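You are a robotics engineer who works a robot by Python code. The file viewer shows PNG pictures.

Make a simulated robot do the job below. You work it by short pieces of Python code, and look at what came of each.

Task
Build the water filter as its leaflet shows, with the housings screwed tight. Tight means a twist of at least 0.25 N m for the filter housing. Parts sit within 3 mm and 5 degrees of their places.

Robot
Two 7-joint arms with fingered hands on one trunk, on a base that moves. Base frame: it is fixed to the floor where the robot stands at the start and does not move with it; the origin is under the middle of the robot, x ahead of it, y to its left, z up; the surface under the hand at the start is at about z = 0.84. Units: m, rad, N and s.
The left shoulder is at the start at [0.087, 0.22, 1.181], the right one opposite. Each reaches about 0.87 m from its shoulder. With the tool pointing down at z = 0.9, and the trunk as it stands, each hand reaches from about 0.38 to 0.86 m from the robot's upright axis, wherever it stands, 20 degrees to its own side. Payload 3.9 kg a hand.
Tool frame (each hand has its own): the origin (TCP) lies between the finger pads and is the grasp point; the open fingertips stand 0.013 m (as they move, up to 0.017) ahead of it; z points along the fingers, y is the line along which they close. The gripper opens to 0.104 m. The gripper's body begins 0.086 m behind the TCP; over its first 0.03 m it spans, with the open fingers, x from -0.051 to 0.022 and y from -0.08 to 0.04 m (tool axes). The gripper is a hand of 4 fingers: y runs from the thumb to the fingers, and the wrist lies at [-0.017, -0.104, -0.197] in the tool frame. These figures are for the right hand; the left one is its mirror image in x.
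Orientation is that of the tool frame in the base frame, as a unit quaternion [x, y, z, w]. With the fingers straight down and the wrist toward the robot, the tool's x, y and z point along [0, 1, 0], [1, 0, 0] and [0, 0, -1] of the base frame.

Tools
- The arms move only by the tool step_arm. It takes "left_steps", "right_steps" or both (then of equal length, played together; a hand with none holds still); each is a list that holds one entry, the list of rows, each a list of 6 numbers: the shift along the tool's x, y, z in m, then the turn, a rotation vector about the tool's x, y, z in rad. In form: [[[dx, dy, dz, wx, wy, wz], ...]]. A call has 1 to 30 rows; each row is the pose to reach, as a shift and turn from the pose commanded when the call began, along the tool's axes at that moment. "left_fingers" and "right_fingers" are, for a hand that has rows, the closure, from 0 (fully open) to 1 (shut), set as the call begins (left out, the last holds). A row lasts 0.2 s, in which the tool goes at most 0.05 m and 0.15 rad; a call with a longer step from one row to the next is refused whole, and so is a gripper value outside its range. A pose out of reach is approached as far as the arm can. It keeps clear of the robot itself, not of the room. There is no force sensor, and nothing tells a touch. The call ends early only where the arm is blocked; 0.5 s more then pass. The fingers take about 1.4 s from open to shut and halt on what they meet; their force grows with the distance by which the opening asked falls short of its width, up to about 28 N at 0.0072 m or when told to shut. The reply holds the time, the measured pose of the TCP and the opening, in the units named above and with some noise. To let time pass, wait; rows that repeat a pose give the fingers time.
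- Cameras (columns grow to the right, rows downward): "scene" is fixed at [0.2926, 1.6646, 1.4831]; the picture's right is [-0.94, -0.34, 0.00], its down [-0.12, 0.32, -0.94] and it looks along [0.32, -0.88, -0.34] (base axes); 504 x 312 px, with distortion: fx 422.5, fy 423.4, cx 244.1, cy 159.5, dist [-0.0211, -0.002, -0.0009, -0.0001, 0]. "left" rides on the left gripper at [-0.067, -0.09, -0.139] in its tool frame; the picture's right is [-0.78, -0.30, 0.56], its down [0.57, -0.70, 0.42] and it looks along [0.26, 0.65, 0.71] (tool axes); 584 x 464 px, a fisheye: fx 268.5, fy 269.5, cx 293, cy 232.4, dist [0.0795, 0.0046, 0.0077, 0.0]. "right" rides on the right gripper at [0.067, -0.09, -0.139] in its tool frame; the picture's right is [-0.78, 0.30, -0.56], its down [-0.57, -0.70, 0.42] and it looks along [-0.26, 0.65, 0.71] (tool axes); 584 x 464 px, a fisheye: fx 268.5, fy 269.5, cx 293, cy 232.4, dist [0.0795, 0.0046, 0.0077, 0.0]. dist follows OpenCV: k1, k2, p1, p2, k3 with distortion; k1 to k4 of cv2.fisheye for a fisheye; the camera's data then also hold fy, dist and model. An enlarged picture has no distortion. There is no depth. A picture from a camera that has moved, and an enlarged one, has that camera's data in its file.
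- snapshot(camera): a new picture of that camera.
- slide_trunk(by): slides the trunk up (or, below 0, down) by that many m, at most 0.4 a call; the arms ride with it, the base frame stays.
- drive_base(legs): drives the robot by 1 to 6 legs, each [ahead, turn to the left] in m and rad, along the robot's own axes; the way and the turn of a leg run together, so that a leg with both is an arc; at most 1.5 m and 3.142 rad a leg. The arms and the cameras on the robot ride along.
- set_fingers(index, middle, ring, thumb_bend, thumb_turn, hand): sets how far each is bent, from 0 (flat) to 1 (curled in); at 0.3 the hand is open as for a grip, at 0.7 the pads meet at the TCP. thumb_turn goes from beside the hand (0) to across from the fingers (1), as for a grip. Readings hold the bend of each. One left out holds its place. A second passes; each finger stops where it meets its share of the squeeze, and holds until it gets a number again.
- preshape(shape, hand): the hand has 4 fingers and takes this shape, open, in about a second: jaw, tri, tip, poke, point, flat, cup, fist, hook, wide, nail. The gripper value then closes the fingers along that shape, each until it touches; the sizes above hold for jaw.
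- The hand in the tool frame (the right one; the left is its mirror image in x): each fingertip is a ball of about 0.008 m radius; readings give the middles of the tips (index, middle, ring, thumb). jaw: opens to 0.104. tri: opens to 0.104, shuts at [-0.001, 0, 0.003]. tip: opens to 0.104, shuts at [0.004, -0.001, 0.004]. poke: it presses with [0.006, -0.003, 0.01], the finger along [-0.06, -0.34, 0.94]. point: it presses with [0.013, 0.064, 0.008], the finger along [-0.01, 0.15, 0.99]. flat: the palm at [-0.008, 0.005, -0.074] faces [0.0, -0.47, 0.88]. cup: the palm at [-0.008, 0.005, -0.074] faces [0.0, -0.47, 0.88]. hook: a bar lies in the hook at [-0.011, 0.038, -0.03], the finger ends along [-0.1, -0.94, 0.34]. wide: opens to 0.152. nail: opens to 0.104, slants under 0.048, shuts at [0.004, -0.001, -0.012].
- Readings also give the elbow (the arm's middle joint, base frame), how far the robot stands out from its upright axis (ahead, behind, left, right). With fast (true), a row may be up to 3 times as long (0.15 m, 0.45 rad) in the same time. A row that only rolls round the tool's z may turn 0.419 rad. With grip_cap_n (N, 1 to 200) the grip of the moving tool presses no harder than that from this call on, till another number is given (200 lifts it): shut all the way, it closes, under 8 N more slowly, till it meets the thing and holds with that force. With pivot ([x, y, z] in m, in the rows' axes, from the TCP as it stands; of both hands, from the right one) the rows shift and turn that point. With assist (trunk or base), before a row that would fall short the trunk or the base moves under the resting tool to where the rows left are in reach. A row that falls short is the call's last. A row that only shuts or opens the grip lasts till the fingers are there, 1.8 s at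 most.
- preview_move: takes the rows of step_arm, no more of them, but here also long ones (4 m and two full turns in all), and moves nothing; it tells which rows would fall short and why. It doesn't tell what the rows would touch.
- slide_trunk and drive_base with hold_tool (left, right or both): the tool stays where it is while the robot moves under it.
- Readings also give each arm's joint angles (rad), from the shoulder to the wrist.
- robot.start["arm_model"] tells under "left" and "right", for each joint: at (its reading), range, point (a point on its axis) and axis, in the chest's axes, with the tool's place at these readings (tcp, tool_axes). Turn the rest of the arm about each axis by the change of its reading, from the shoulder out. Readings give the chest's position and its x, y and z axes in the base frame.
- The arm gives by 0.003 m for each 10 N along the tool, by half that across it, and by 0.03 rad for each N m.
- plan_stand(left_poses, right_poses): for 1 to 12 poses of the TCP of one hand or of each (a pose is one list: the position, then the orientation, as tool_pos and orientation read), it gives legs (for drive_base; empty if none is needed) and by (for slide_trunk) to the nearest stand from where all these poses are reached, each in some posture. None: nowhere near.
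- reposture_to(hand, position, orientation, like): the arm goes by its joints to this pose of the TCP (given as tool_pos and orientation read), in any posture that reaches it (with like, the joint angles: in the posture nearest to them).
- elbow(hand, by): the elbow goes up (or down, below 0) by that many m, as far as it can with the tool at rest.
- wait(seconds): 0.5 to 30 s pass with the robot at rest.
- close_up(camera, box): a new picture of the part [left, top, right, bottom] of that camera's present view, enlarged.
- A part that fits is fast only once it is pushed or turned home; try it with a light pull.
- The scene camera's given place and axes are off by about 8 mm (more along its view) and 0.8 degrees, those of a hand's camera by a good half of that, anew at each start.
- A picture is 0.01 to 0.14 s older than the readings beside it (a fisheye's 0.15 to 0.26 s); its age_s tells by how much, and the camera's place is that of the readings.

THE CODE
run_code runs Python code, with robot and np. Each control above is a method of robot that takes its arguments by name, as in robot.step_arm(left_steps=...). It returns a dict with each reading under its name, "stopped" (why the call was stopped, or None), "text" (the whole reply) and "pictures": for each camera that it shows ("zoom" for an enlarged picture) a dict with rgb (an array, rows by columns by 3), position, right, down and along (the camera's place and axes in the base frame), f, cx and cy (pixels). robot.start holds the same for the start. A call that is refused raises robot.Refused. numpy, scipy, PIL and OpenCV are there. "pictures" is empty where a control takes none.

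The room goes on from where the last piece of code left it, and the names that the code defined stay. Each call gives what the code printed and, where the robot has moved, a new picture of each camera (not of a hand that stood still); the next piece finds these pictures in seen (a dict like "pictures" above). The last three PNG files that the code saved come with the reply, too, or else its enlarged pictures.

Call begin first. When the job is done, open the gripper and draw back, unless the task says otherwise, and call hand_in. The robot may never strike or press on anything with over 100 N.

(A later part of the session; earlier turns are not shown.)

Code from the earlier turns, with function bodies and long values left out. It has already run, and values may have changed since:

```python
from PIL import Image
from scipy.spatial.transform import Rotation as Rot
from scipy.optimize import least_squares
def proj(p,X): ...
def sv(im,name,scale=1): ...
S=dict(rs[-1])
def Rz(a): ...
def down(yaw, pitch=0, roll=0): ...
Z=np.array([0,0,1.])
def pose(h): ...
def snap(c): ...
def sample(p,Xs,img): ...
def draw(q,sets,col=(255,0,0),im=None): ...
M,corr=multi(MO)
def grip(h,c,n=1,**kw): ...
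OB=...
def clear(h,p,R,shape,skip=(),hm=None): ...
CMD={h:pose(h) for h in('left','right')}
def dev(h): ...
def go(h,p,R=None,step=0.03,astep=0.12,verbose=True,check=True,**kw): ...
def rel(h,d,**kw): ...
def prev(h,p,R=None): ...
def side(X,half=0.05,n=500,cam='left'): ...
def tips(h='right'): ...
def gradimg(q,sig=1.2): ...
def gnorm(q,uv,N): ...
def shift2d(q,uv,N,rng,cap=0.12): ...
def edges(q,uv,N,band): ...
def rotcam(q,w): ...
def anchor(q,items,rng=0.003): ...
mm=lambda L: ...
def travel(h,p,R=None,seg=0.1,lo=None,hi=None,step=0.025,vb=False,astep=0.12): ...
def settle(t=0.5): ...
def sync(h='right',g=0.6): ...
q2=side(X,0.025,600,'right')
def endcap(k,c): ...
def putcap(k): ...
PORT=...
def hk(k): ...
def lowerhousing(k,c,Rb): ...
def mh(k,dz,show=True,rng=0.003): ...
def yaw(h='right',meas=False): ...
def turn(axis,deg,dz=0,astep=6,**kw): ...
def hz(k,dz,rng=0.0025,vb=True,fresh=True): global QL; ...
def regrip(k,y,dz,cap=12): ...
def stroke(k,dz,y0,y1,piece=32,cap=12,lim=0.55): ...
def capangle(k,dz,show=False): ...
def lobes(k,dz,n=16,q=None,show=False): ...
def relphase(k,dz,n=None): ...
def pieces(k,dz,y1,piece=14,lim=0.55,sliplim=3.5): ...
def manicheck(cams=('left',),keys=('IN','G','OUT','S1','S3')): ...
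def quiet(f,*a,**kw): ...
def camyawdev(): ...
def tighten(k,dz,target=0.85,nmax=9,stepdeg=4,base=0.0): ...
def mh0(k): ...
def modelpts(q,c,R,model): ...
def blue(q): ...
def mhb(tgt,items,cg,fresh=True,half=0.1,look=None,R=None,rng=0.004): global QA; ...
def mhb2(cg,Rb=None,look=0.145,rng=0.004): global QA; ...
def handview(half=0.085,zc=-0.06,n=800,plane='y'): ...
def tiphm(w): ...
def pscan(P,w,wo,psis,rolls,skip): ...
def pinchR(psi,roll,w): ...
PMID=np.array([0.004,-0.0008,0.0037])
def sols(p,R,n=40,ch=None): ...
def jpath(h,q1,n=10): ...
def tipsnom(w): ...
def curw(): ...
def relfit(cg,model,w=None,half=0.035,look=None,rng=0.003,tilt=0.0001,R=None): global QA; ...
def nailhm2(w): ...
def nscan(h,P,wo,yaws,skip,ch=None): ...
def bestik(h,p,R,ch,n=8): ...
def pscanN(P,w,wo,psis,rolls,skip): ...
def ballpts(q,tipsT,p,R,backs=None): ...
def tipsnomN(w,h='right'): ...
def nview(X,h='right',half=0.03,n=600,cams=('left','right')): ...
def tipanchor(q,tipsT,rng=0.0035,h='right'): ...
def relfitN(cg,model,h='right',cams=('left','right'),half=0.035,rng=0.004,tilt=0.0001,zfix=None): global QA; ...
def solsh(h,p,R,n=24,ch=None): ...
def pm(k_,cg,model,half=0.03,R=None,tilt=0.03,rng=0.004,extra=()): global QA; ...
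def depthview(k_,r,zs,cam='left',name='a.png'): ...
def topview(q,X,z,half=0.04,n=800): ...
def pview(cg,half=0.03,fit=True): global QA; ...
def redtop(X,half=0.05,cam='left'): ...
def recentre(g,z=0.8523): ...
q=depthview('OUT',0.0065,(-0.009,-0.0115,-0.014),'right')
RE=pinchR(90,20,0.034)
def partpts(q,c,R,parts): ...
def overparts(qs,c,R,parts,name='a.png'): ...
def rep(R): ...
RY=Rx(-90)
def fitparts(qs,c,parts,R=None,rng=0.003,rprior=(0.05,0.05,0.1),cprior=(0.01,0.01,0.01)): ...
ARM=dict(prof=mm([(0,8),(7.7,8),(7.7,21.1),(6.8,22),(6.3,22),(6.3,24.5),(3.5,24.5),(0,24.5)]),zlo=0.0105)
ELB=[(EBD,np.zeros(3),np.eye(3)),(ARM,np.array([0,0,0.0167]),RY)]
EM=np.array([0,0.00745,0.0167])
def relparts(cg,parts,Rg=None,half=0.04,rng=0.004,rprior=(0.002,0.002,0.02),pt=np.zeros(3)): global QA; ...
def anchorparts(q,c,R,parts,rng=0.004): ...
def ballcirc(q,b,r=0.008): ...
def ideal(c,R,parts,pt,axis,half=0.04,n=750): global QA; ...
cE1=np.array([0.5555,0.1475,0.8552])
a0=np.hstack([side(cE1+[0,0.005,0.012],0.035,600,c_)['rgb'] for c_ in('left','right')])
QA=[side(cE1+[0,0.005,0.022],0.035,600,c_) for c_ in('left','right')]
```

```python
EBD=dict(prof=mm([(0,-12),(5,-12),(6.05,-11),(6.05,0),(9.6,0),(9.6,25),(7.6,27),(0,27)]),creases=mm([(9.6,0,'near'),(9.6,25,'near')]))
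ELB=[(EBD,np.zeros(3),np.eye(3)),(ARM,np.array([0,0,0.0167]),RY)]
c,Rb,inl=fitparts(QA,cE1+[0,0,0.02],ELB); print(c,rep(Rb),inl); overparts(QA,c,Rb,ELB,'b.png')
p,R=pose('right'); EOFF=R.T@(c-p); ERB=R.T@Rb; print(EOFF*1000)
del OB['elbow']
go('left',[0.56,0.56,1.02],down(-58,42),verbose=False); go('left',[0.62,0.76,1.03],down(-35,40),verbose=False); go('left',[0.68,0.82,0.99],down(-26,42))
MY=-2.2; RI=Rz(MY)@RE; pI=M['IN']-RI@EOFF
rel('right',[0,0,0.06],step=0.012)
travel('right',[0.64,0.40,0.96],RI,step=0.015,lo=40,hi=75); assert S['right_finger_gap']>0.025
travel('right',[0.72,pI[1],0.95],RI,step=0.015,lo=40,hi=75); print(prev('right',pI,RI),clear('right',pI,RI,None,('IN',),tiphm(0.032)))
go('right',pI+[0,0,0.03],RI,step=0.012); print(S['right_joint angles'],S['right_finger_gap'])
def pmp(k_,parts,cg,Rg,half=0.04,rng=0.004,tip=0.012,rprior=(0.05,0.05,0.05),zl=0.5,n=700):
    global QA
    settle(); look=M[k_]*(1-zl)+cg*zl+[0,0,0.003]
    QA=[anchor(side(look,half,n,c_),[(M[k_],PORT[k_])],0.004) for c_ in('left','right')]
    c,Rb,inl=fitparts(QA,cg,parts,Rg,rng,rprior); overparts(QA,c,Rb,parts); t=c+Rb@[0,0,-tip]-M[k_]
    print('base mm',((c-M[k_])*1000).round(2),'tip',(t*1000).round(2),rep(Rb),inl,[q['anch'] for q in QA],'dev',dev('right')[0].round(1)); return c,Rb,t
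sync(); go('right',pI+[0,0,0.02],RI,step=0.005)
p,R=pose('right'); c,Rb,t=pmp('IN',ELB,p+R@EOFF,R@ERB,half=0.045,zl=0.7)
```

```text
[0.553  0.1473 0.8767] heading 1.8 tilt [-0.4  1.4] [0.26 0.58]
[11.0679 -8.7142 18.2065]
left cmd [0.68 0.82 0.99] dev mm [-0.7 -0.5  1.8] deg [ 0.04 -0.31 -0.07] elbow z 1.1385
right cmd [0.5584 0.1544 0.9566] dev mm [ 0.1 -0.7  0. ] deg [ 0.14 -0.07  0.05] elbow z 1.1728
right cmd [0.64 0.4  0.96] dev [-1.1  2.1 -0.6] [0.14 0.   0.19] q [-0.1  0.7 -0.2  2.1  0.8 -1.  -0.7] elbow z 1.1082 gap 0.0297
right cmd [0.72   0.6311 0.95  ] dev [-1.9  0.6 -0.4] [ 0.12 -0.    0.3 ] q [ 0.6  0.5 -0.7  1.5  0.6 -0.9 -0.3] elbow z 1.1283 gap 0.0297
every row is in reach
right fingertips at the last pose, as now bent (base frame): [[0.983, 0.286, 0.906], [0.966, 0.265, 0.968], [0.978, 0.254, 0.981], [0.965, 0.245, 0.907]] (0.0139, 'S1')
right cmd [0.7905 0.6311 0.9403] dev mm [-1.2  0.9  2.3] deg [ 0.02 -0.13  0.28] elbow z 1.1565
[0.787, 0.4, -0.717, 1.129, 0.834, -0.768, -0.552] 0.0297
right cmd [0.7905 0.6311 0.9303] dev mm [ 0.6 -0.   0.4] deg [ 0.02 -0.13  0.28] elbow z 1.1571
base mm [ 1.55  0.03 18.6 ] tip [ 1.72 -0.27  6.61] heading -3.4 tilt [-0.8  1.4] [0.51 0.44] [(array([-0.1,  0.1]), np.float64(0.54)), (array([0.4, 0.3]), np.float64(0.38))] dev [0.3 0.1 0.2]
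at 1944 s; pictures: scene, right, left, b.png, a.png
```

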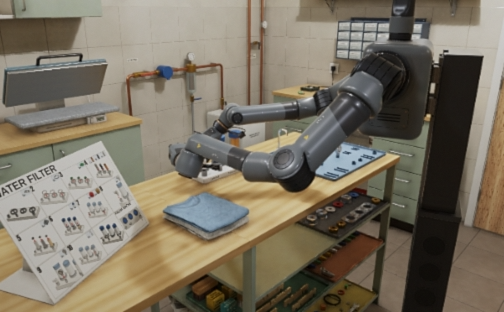

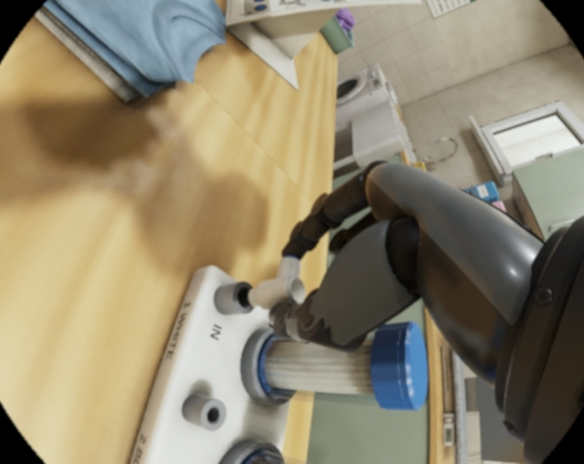

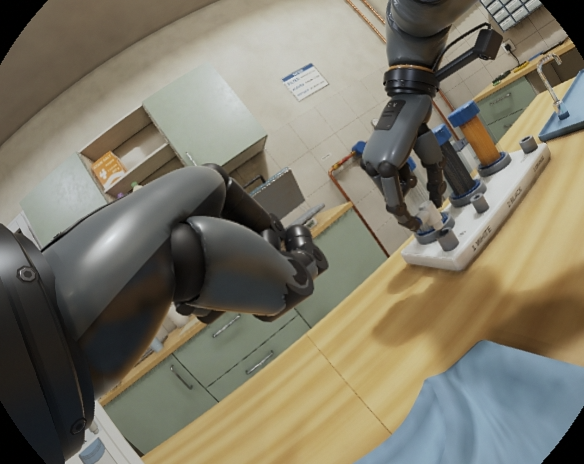

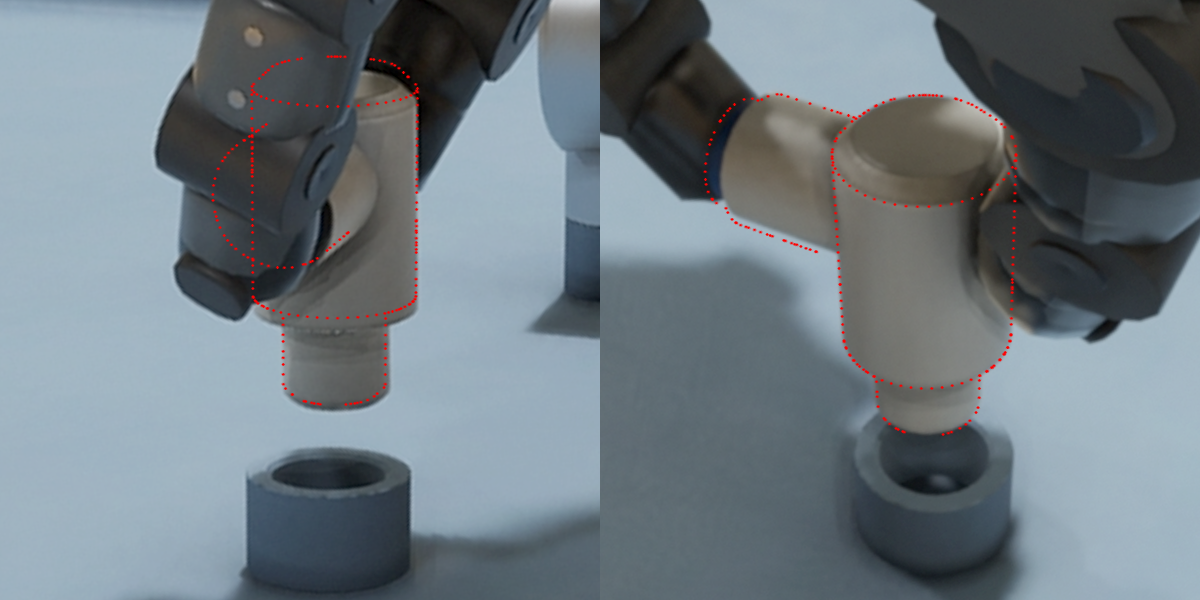

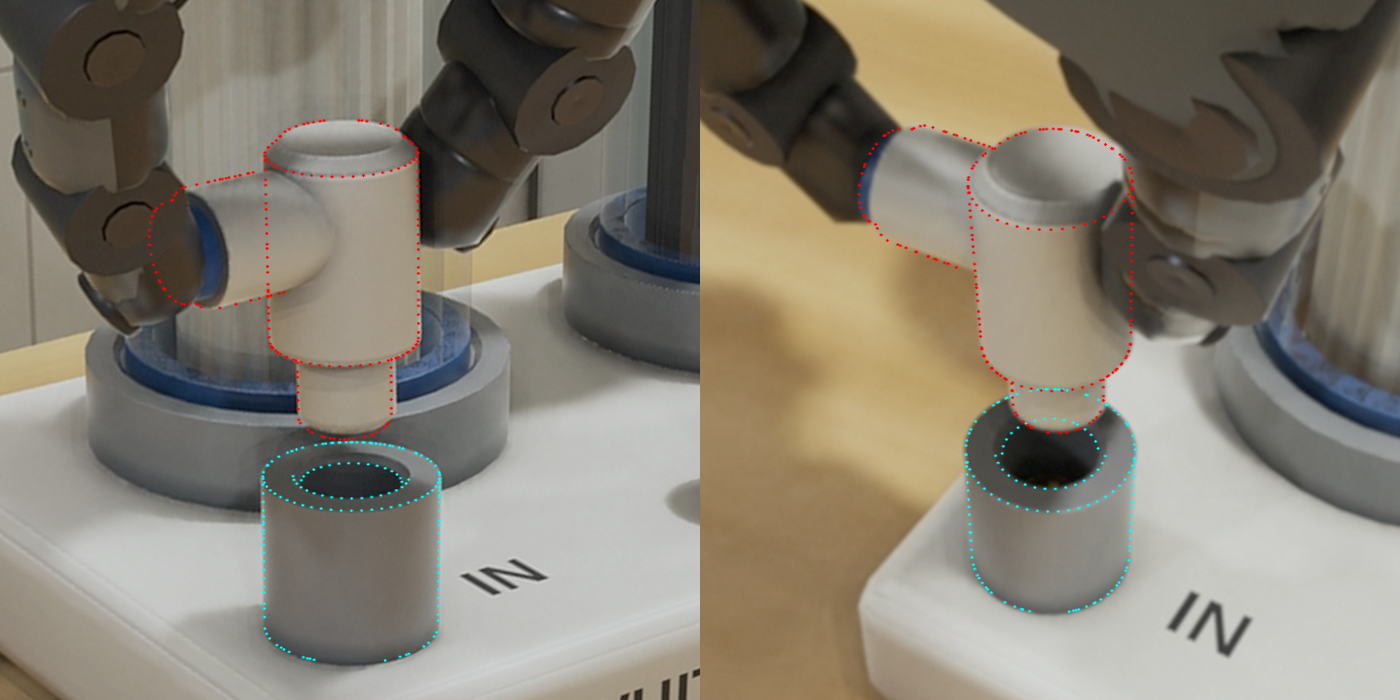

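```python
def correct(c,Rb,ct,Rt,g=1.0,gr=1.0,step=0.003):
    w=Rot.from_matrix(Rt@Rb.T).as_rotvec()*gr; Q=Rot.from_rotvec(w).as_matrix(); p,R=CMD['right']; cn=c+(np.array(ct)-c)*g
    go('right',cn+Q@(p-c),Q@R,step=step,astep=0.02,verbose=False); return cn,Q@Rb
c,Rb=correct(c,Rb,M['IN']+[0,0,0.014],Rz(MY),gr=0.7); c,Rb,t=pmp('IN',ELB,c,Rb,rng=0.002,zl=0.8)
for i in range(3):
    if np.hypot(*t[:2])<0.0006: break
    d=np.r_[-t[:2]*0.7,0]; rel('right',d,verbose=False); c,Rb,t=pmp('IN',ELB,c+d,Rb,rng=0.002,zl=0.8)
```

```text
base mm [ 0.92 -0.77 13.96] tip [ 0.82 -0.88  1.96] heading -3.0 tilt [0.5 0.5] [0.46 0.47] [(array([-0.2,  0.3]), np.float64(0.52)), (array([0.5, 0. ]), np.float64(0.45))] dev [ 0.2 -0.2 -0.1]
base mm [-0.46 -0.55 13.7 ] tip [-0.54 -0.77  1.7 ] heading -4.0 tilt [0.4 1. ] [0.53 0.41] [(array([-0.1,  0.3]), np.float64(0.49)), (array([-0.4,  0.7]), np.float64(0.32))] dev [ 0.8 -0.5  0.1]
base mm [-0.    0.91 13.44] tip [-0.11  0.83  1.44] heading -2.9 tilt [0.5 0.4] [0.48 0.5 ] [(array([-0.1,  0.2]), np.float64(0.5)), (array([0.5, 1.1]), np.float64(0.48))] dev [0.3 2.1 0. ]
base mm [-0.01  0.92 13.31] tip [-0.12  0.87  1.31] heading -2.7 tilt [0.5 0.3] [0.49 0.49] [(array([-0.1,  0.3]), np.float64(0.51)), (array([0.5, 1. ]), np.float64(0.45))] dev [ 0.1  2.6 -0.1]
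at 1947 s; pictures: scene, right, a.png
```

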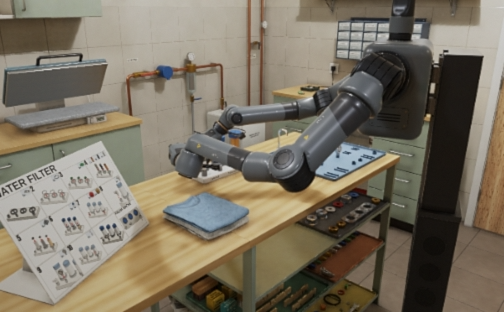

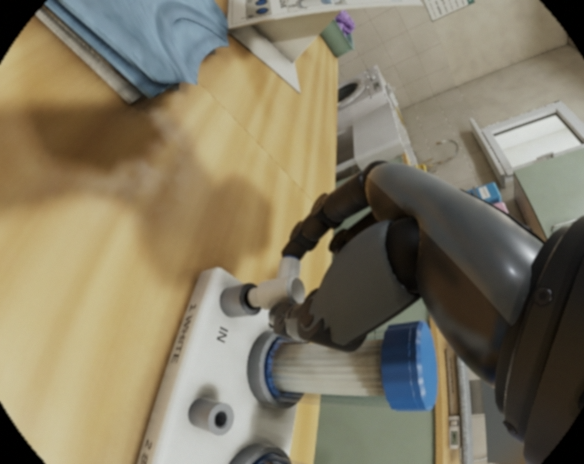

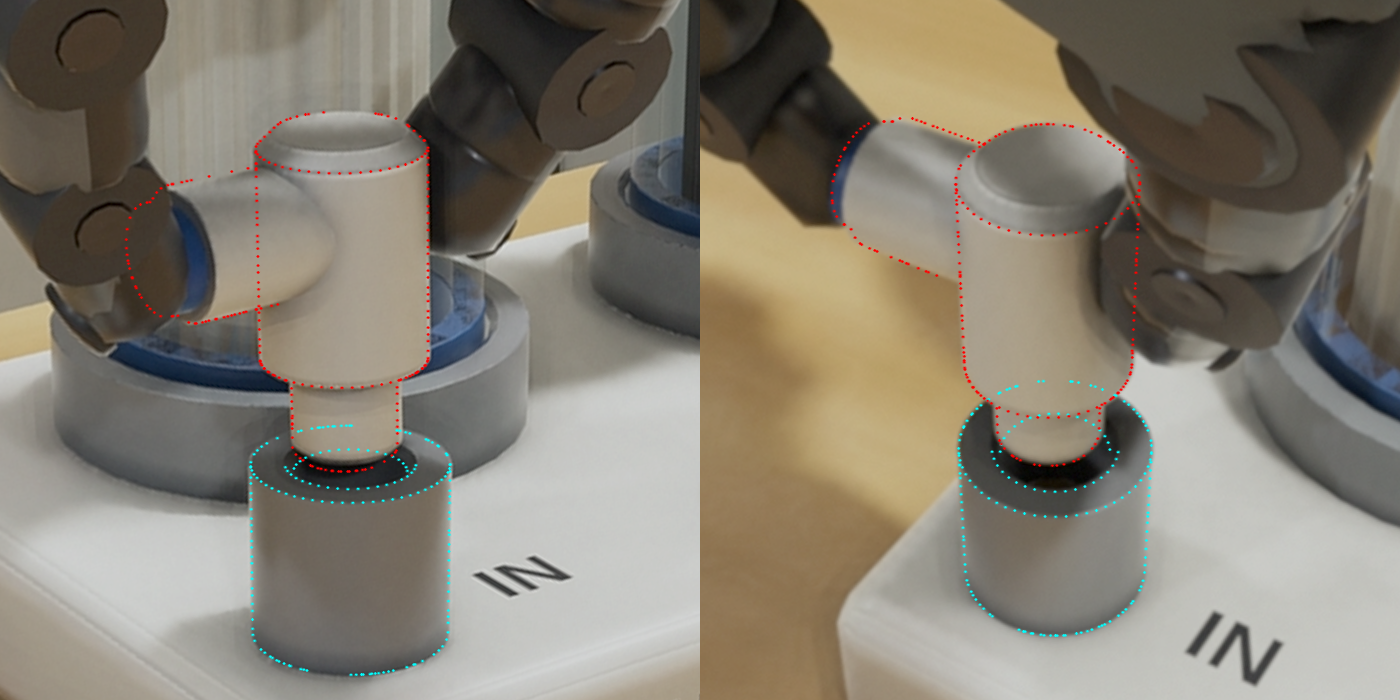

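```python
ELB2=[(dict(EBD,zlo=-0.0005),np.zeros(3),np.eye(3)),ELB[1]]
for i,dzz in enumerate((0.004,0.004,0.003)):
    d=np.r_[-(c-M['IN'])[:2]*0.4,-dzz]; rel('right',d,step=0.0013,verbose=False); cprev=c
    c,Rb,t=pmp('IN',ELB2,c+d,Rb,rng=0.003,zl=0.9)
    if cprev[2]-c[2]<dzz*0.4: print('held up'); break
```

```text
base mm [ 0.99 -0.54 10.24] tip [ 0.82 -0.85 -1.75] heading -2.0 tilt [0.8 1.5] [0.54 0.5 ] [(array([-0.3,  0.3]), np.float64(0.56)), (array([2.3, 0.5]), np.float64(0.44))] dev [ 2.7 -0.6 -0.7]
base mm [ 0.21 -0.38  5.79] tip [-0.   -0.89 -6.19] heading -3.6 tilt [1.  2.4] [0.59 0.35] [(array([-0.1,  0.3]), np.float64(0.53)), (array([ 1.1, -0.4]), np.float64(0.37))] dev [ 0.8 -0.5  0. ]
base mm [0.17 0.02 3.03] tip [-0.3  -0.26 -8.96] heading -1.6 tilt [2.3 1.4] [0.59 0.47] [(array([-0.1,  0.2]), np.float64(0.5)), (array([ 1.7, -0.1]), np.float64(0.27))] dev [ 0.8  1.3 -0.3]
at 1952 s; pictures: scene, right, a.png
```

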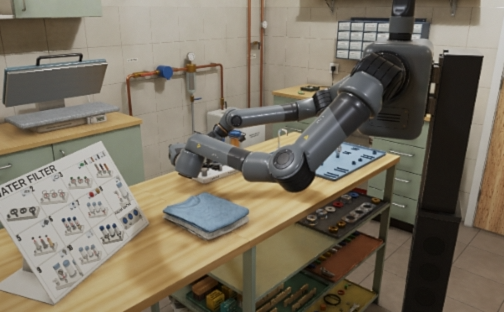

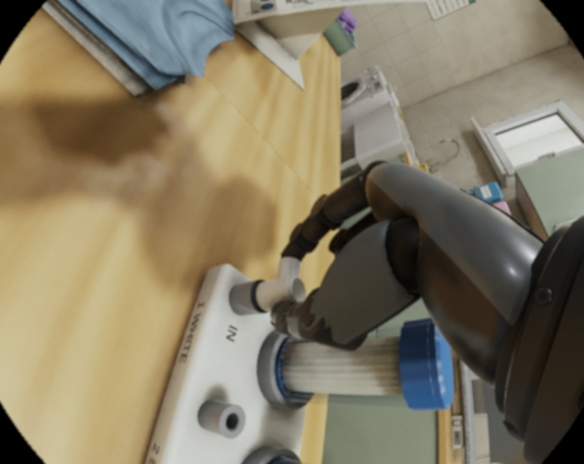

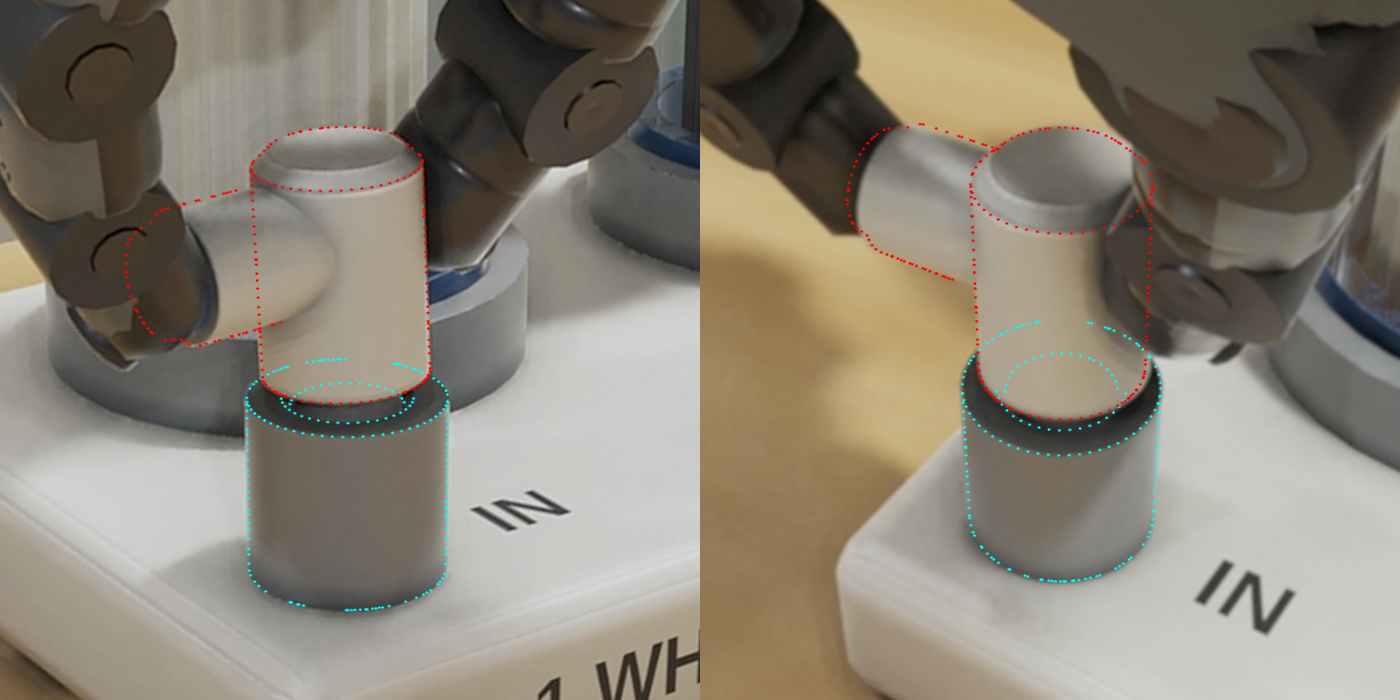

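```python
for i,dzz in enumerate((0.002,0.0015,0.0015)):
    d=np.r_[-0.0003 if i==0 else 0,-0.0002 if i==0 else 0,-dzz]; rel('right',d,step=0.001,verbose=False)
    c,Rb,t=pmp('IN',ELB2,np.r_[c[:2],max(c[2]-dzz*0.7,M['IN'][2])],Rb,rng=0.002,zl=1.0)
```

```text
base mm [ 0.17 -0.5   1.73] tip [  0.02  -0.85 -10.26] heading -2.7 tilt [0.7 1.7] [0.59 0.28] [(array([-0.2,  0.5]), np.float64(0.48)), (array([-0.1, -0.9]), np.float64(0.34))] dev [0.3 0.  0.6]
base mm [-0.31  0.18  0.59] tip [ -0.36   0.22 -11.41] heading 0.5 tilt [ 0.2 -0.2] [0.54 0.48] [(array([-0.7,  1.3]), np.float64(0.44)), (array([-0.1,  0.5]), np.float64(0.28))] dev [-0.6  0.7  0.9]
base mm [-0.36  0.29  0.6 ] tip [ -0.44   0.38 -11.4 ] heading 1.1 tilt [ 0.4 -0.4] [0.55 0.46] [(array([-0.5,  1. ]), np.float64(0.46)), (array([-0.1,  0.4]), np.float64(0.32))] dev [-0.5  0.6  2.4]
at 1956 s; pictures: scene, left, a.png
```

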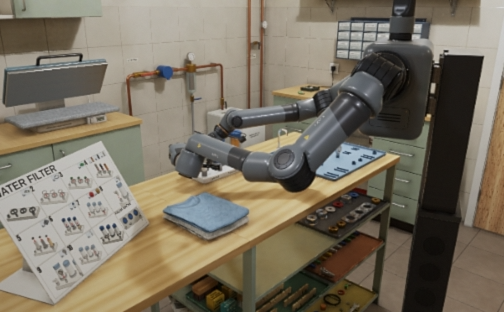

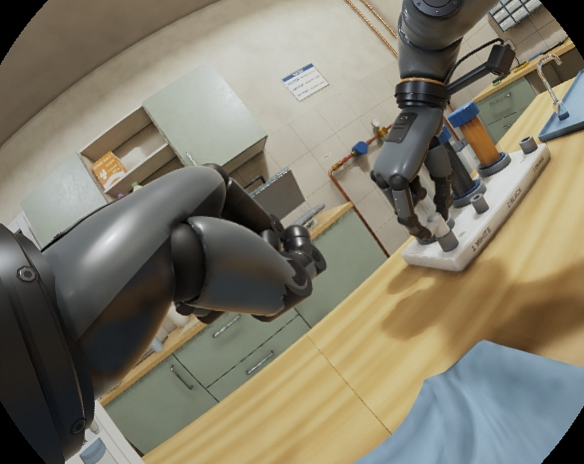

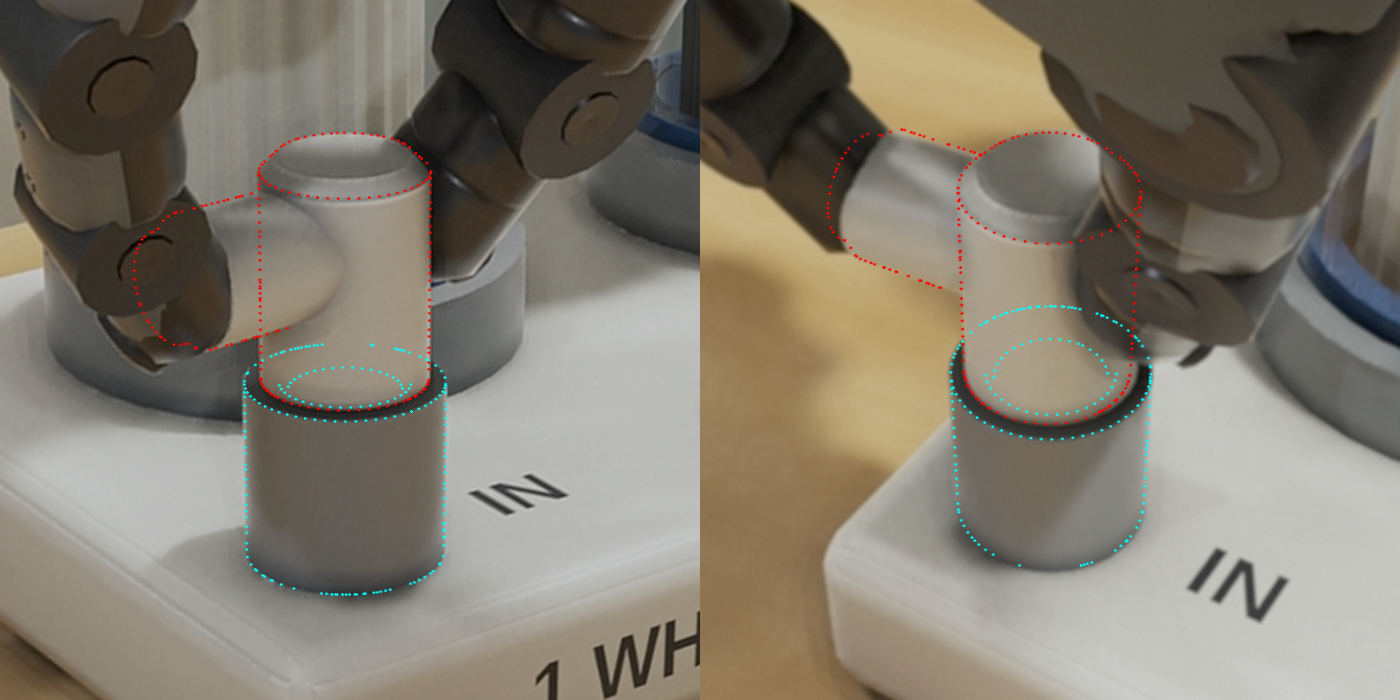

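```python
print(S['right_finger_gap'],S['right_fingertips'])
rel('right',[0,0,0.002],step=0.001); grip('right',0.56,3); rel('right',[0,0,0.03],step=0.006)
ARMF=dict(ARM,creases=mm([(6.3,24.5),(3.5,24.5)]))
c,Rb,t=pmp('IN',ELB2,M['IN']+[0,0,0.0005],Rz(0),rng=0.002,zl=1.0,half=0.035)
```

```text
0.0251 [[0.0083, 0.0175, 0.0028], [-0.0112, -0.002, -0.0569], [-0.0299, -0.0041, -0.0643], [0.0002, -0.0199, 0.0017]]
right cmd [0.7882 0.6311 0.9118] dev mm [-0.5  0.6  0.4] deg [ 0.05 -0.12 -0.11] elbow z 1.1529
right cmd [0.7882 0.6311 0.9418] dev mm [ 0.6 -0.4 -2. ] deg [-0.06 -0.13 -0.13] elbow z 1.1586
base mm [-0.2   0.13  0.64] tip [ -0.3    0.27 -11.36] heading 1.6 tilt [ 0.5 -0.7] [0.52 0.36] [(array([1.5, 1.4]), np.float64(0.41)), (array([0.5, 0.2]), np.float64(0.26))] dev [ 0.2 -0.  -2.1]
at 1960 s; pictures: scene, right, a.png
```

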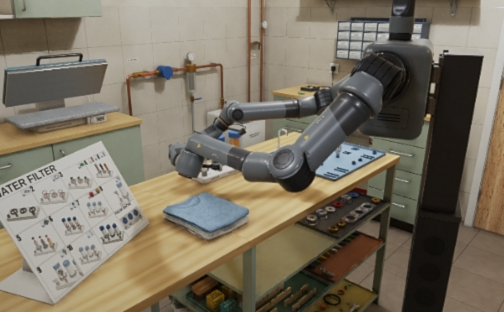

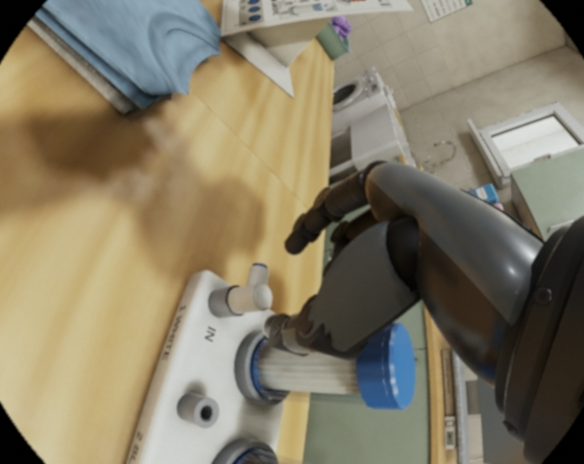

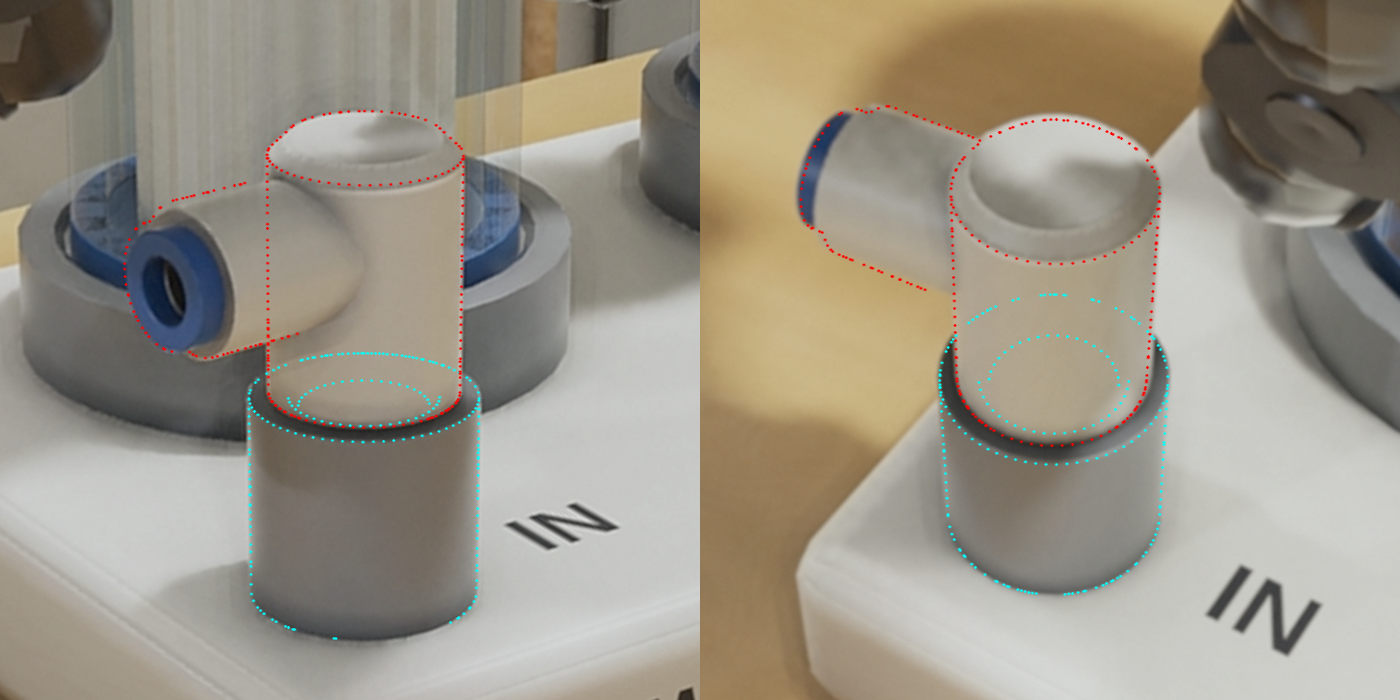

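```python
cI=M['IN']+[0,0,0.0006]; hd0=1.5
Rg=Rz(hd0)@RE; pg=cI+Rz(hd0)@EM-Rg@PMID; print(pg)
go('right',pg+[0,0,0.02],Rg,step=0.005); sync(); go('right',pg,Rg,step=0.004); grip('right',0.61,2)
ideal(cI,Rz(hd0),ELB2,EM,Rz(hd0)@[0,1,0])
```

```text
[0.7872 0.6322 0.9112]
right cmd [0.7872 0.6322 0.9312] dev mm [-0.6  1.2 -0.1] deg [ 0.16 -0.03 -0.23] elbow z 1.1616
right cmd [0.7872 0.6322 0.9112] dev mm [-0.8  0.3 -0.3] deg [ 0.16 -0.03 -0.23] elbow z 1.1586
w 0.04086170046455931 tips-mid [[-1.7, 28.6, 0.3], [-0.7, -28.6, 0.2]] [(array([1.6, 1.7]), np.float64(0.56)), (array([0.2, 1.7]), np.float64(0.46))]
at 1964 s; pictures: scene, right, a.png
```

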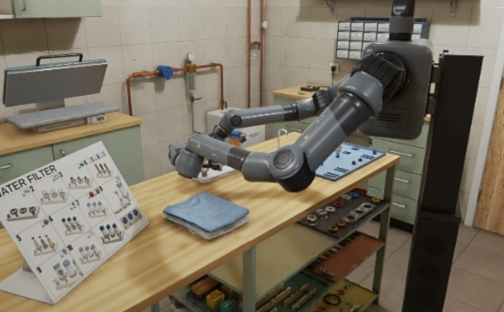

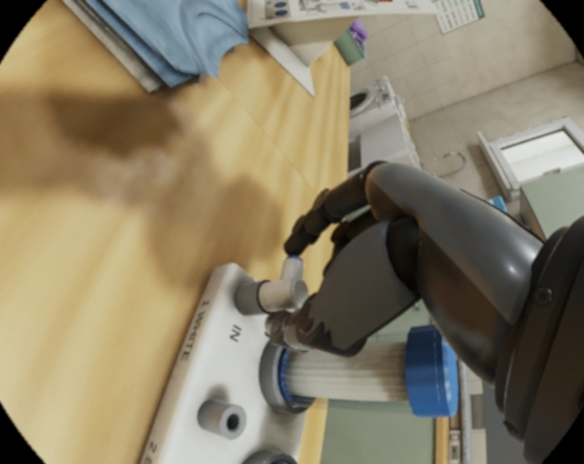

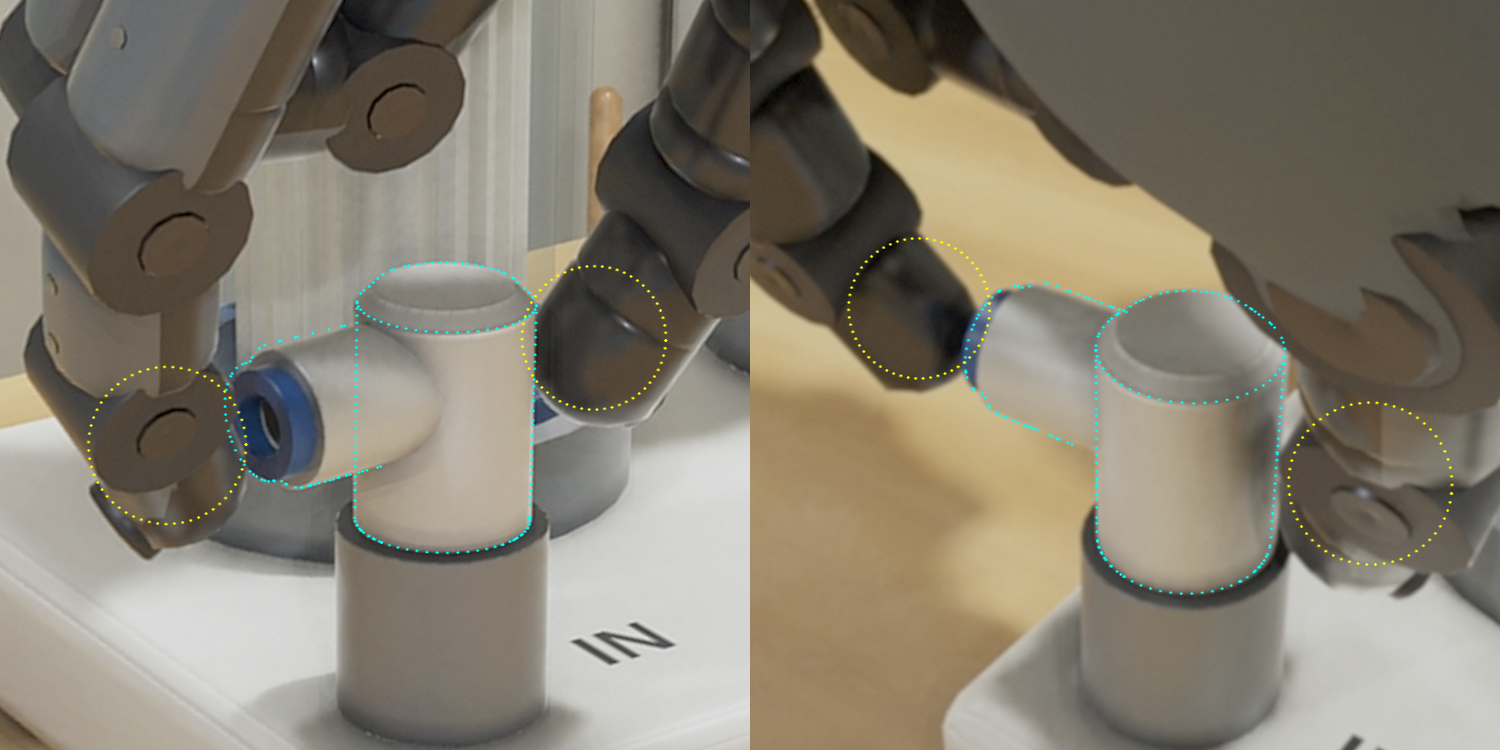

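```python
rel('right',[0.0004,-0.0006,0.0018],step=0.002); grip('right',1.0,3,grip_cap_n=5); print(S['right_finger_gap'],S['right_fingertips'])
c,Rb,t=pmp('IN',ELB2,cI,Rz(hd0),rng=0.002,zl=1.0,half=0.035); a0=np.array(Image.open('a.png'))
rel('right',[0,0,0.0025],step=0.001)
c,Rb,t=pmp('IN',ELB2,cI+[0,0,0.001],Rb,rng=0.003,zl=1.0,half=0.035); sv(np.vstack([a0,np.array(Image.open('a.png'))]),'a.png',0.85)
```

```text
right cmd [0.7876 0.6316 0.913 ] dev mm [-0.   0.5  0.2] deg [ 0.19 -0.14 -0.33] elbow z 1.1604
0.0308 [[0.0096, 0.022, 0.004], [-0.0108, -0.0034, -0.0534], [-0.0307, -0.0064, -0.0607], [-0.0008, -0.0238, 0.0026]]
base mm [-0.36  0.24  0.57] tip [ -0.41   0.39 -11.43] heading 2.3 tilt [ 0.3 -0.7] [0.55 0.51] [(array([1.5, 1.4]), np.float64(0.48)), (array([ 0.4, -0.8]), np.float64(0.28))] dev [-0.1  0.7  0.1]
right cmd [0.7876 0.6316 0.9155] dev mm [-0.2  0.4 -1.8] deg [ 0.29 -0.01 -0.32] elbow z 1.1576
base mm [-0.13  0.14  0.67] tip [ -0.19   0.25 -11.33] heading 1.2 tilt [ 0.3 -0.5] [0.49 0.46] [(array([-0.8,  1.5]), np.float64(0.42)), (array([0.5, 0.5]), np.float64(0.28))] dev [ 1.2 -0.4 -2. ]
at 1968 s; pictures: scene, right, a.png
```

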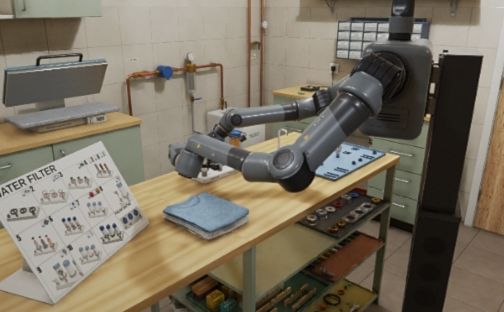

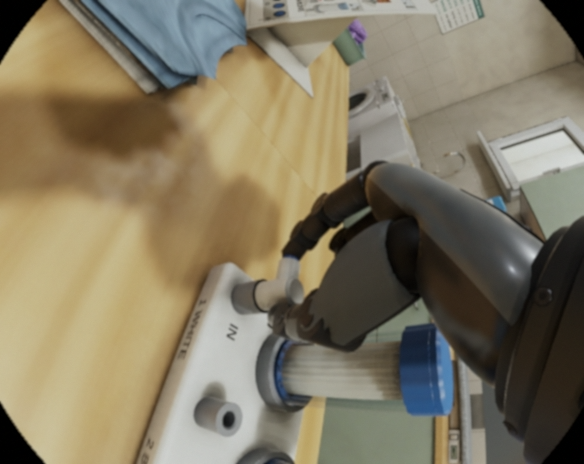

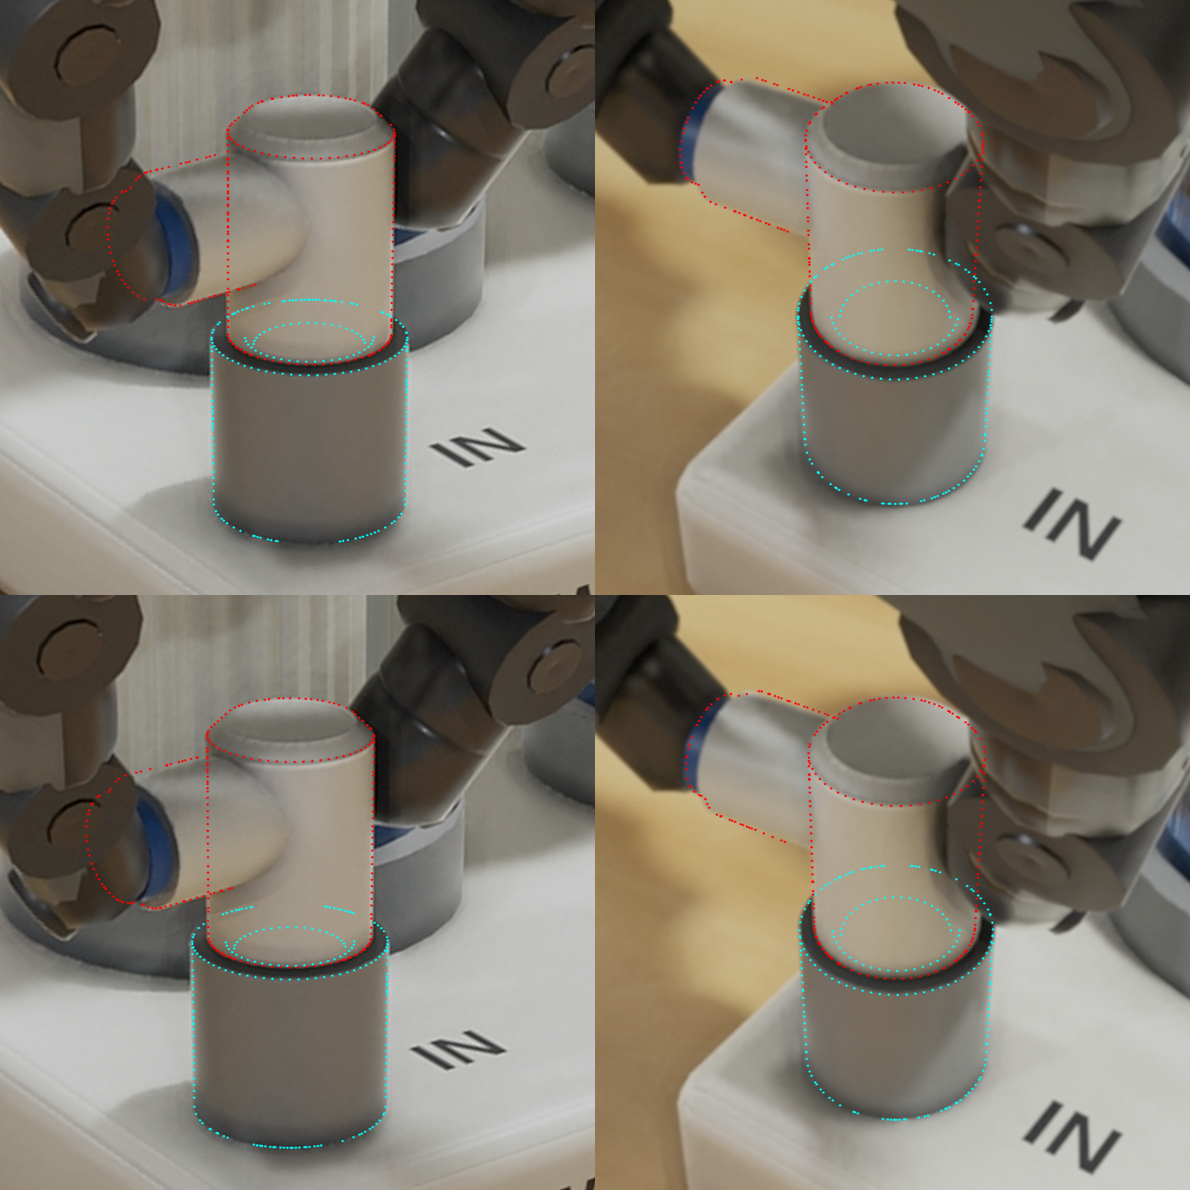

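```python
rel('right',[0,0,-0.002],step=0.001); grip('right',0.56,3); rel('right',[0,0,0.035],step=0.008); settle()
def headfit(cam='left',half=0.028):
    q=anchorparts(side(cI+[0,0.008,0.012],half,900,cam),cI,np.eye(3),[(dict(EBD,zlo=-0.0005),np.zeros(3),np.eye(3))],0.004)
    gx,gy=gradimg(q); G=np.sqrt((gx**2).sum(-1)+(gy**2).sum(-1)); best=[]
    th=np.linspace(0,2*np.pi,80,endpoint=False)
    for h_ in np.arange(-7,7,0.25):
        for L_ in (0.024,0.0243,0.0246,0.0249):
          for z_ in (0.0164,0.0167,0.017):
            Pw=np.vstack([cI+(np.c_[r*np.cos(th),L_+0*th,z_+r*np.sin(th)])@Rz(h_).T for r in(0.0063,0.0036)])
            best.append((sample(q,Pw,G).mean(),h_,L_,z_))
    best.sort(reverse=True); print(np.array(best[:5]).round(4).tolist()); _,h_,L_,z_=best[0]
    im=q['rgb'].copy(); draw(q,[cI+(np.c_[r*np.cos(th),L_+0*th,z_+r*np.sin(th)])@Rz(h_).T for r in(0.0063,0.0036)],(255,0,0),im); draw(q,[q['apts'][::2]],(0,255,255),im); return im
a=headfit()
go('left',[0.80,0.86,0.99],down(-30,45),verbose=False) if False else None
sv(a,'a.png'); print(pose('left')[0], snap('left')['position'])
```

```text
right cmd [0.7876 0.6316 0.9135] dev mm [ 1.4 -0.3 -0.3] deg [ 0.17 -0.15 -0.23] elbow z 1.159
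right cmd [0.7876 0.6316 0.9485] dev mm [-0.4 -0.8 -0.7] deg [ 0.17 -0.15 -0.23] elbow z 1.1591
[[0.1185, 1.0, 0.0246, 0.0167], [0.1181, 0.0, 0.0243, 0.0167], [0.1164, -1.0, 0.024, 0.0164], [0.1154, 1.25, 0.0246, 0.0167], [0.1148, 0.25, 0.0243, 0.0167]]
[0.6801 0.82   0.9912] [0.5131 0.8312 1.0327]
at 1972 s; pictures: scene, right, a.png
```

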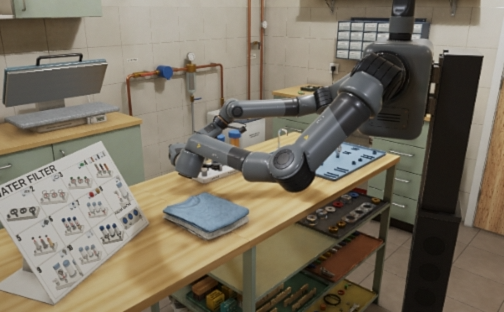

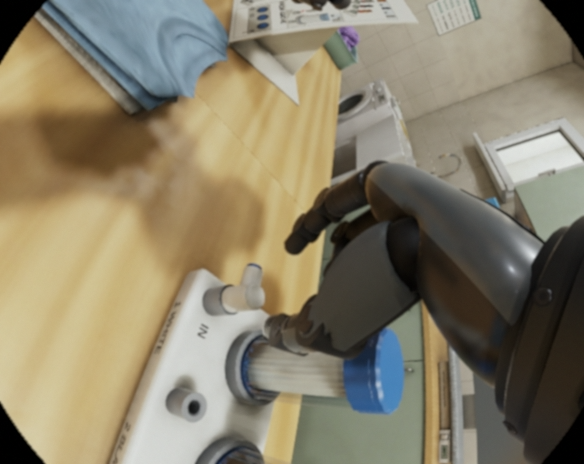

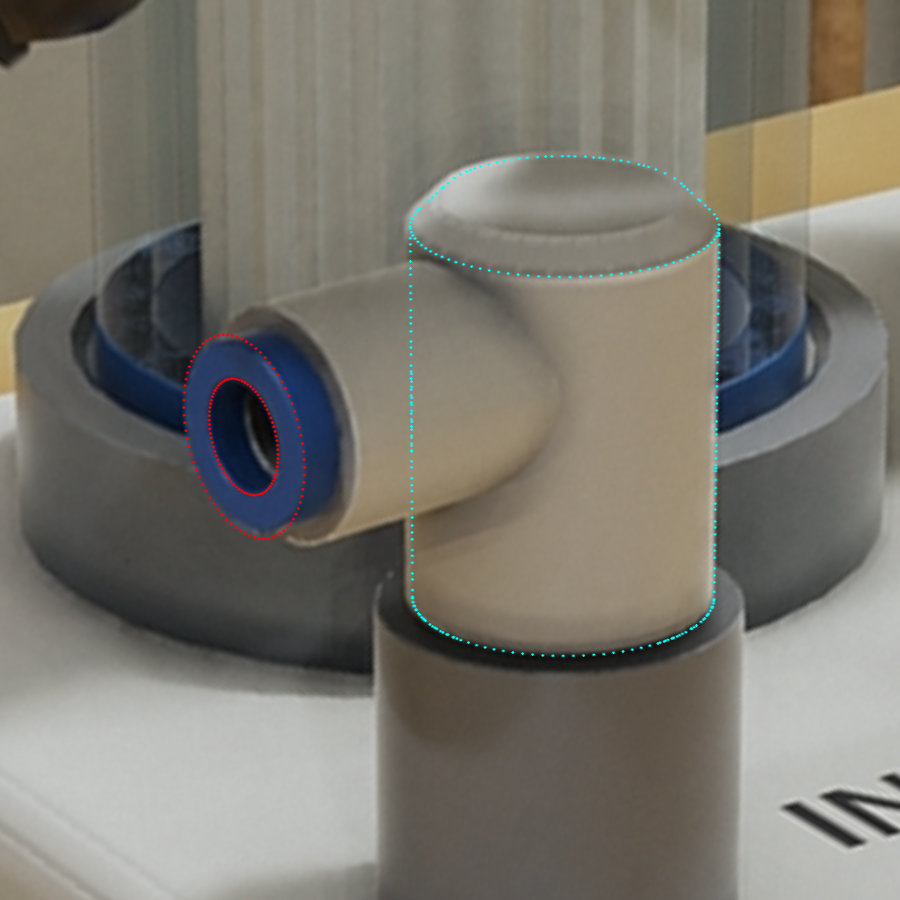

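```python
OB['elbow']=[(cI[0],cI[1],0.0115,0.917),(cI[0],cI[1]+0.017,0.009,0.915)]
go('right',[0.76,0.63,0.99],step=0.015); go('right',[0.77,0.62,1.04],down(70),step=0.015); travel('right',[0.86,0.62,1.04],down(60),lo=35,hi=90); settle()
q=side(cI+[0,0.005,0.012],0.04,900,'right'); print(q['position'])
c,Rb,inl=fitparts([q],cI,ELB2,Rz(0),0.003,(0.002,0.002,0.1),(0.01,0.01,0.0001)); print(c,rep(Rb),inl); overparts([q],c,Rb,ELB2)
q2=side([0.79,0.56,0.8673],0.13,1200,'right'); sv(topview(q2,np.array([0.79,0.58]),0.8673+0.0388,0.09,1000),'b.png')
```

```text
right cmd [0.76 0.63 0.99] dev mm [-0.9 -0.5 -0.5] deg [ 0.17 -0.15 -0.23] elbow z 1.1583
right cmd [0.77 0.62 1.04] dev mm [-0.  -0.4 -0.8] deg [ 0.01 -0.23  0.07] elbow z 1.1997
Traceback (most recent call last):
  File "code222", line 2, in <module>
    go('right',[0.76,0.63,0.99],step=0.015); go('right',[0.77,0.62,1.04],down(70),step=0.015); travel('right',[0.86,0.62,1.04],down(60),lo=35,hi=90); settle()
                                                                                               ~~~~~~^^^^^^^^^^^^^^^^^^^^^^^^^^^^^^^^^^^^^^^^^^^^^^^
  File "code49", line 12, in travel
    go(h,p0+(p-p0)*i/n,Rot.from_rotvec(w*i/n).as_matrix()@R0_,step=step,astep=astep,verbose=False)
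    ~~^^^^^^^^^^^^^^^^^^^^^^^^^^^^^^^^^^^^^^^^^^^^^^^^^^^^^^^^^^^^^^^^^^^^^^^^^^^^^^^^^^^^^^^^^^^^
  File "code36", line 21, in go
    if not t.startswith('every row'): raise RuntimeError(t)
                                      ^^^^^^^^^^^^^^^^^^^^^
RuntimeError: right hand would fall short: row 2 (row 2: the arm is stretched; short by 0.007 m and 0.017 rad; the last pose is in reach with the trunk moved by -0.05 m; with assist the robot looks for a place from which the rows are in reach)
right fingertips at the last pose, as now bent (base frame): [[1.054, 0.249, 1.036], [1.04, 0.214, 1.086], [1.049, 0.197, 1.094], [1.011, 0.206, 1.037]]
at 1974 s; pictures: scene, right
```

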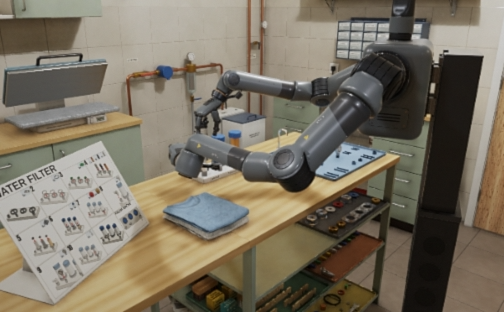

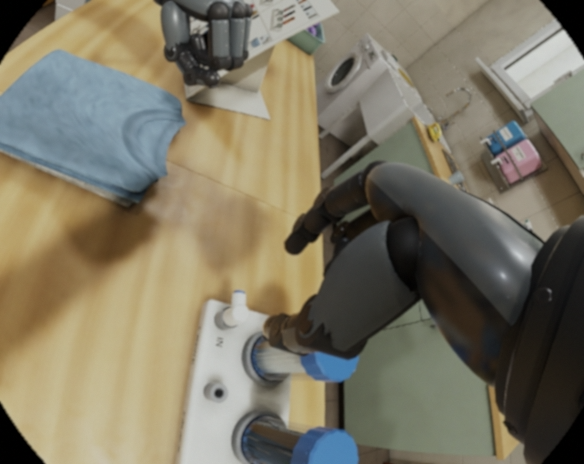

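```python
go('right',[0.825,0.62,1.04],down(62),step=0.015); settle()
q=side(cI+[0,0.005,0.012],0.035,900,'right'); print(q['position'])
c,Rb,inl=fitparts([q],cI,ELB2,Rz(0),0.003,(0.002,0.002,0.1),(0.01,0.01,0.0001)); print(c,rep(Rb),inl); overparts([q],c,Rb,ELB2)
q2=side([0.79,0.58,0.89],0.11,1200,'right'); sv(topview(q2,np.array([0.79,0.58]),0.8673+0.0388,0.09,1000),'b.png')
```

```text
right cmd [0.825 0.62  1.04 ] dev mm [-1.8  1.1  0.5] deg [-0.22  0.12  0.06] elbow z 1.2289
[0.7239 0.5713 1.1751]
[0.7845 0.624  0.8896] heading 2.3 tilt [-0.  0.] [0.38]
at 1976 s; pictures: scene, right, a.png, b.png
```

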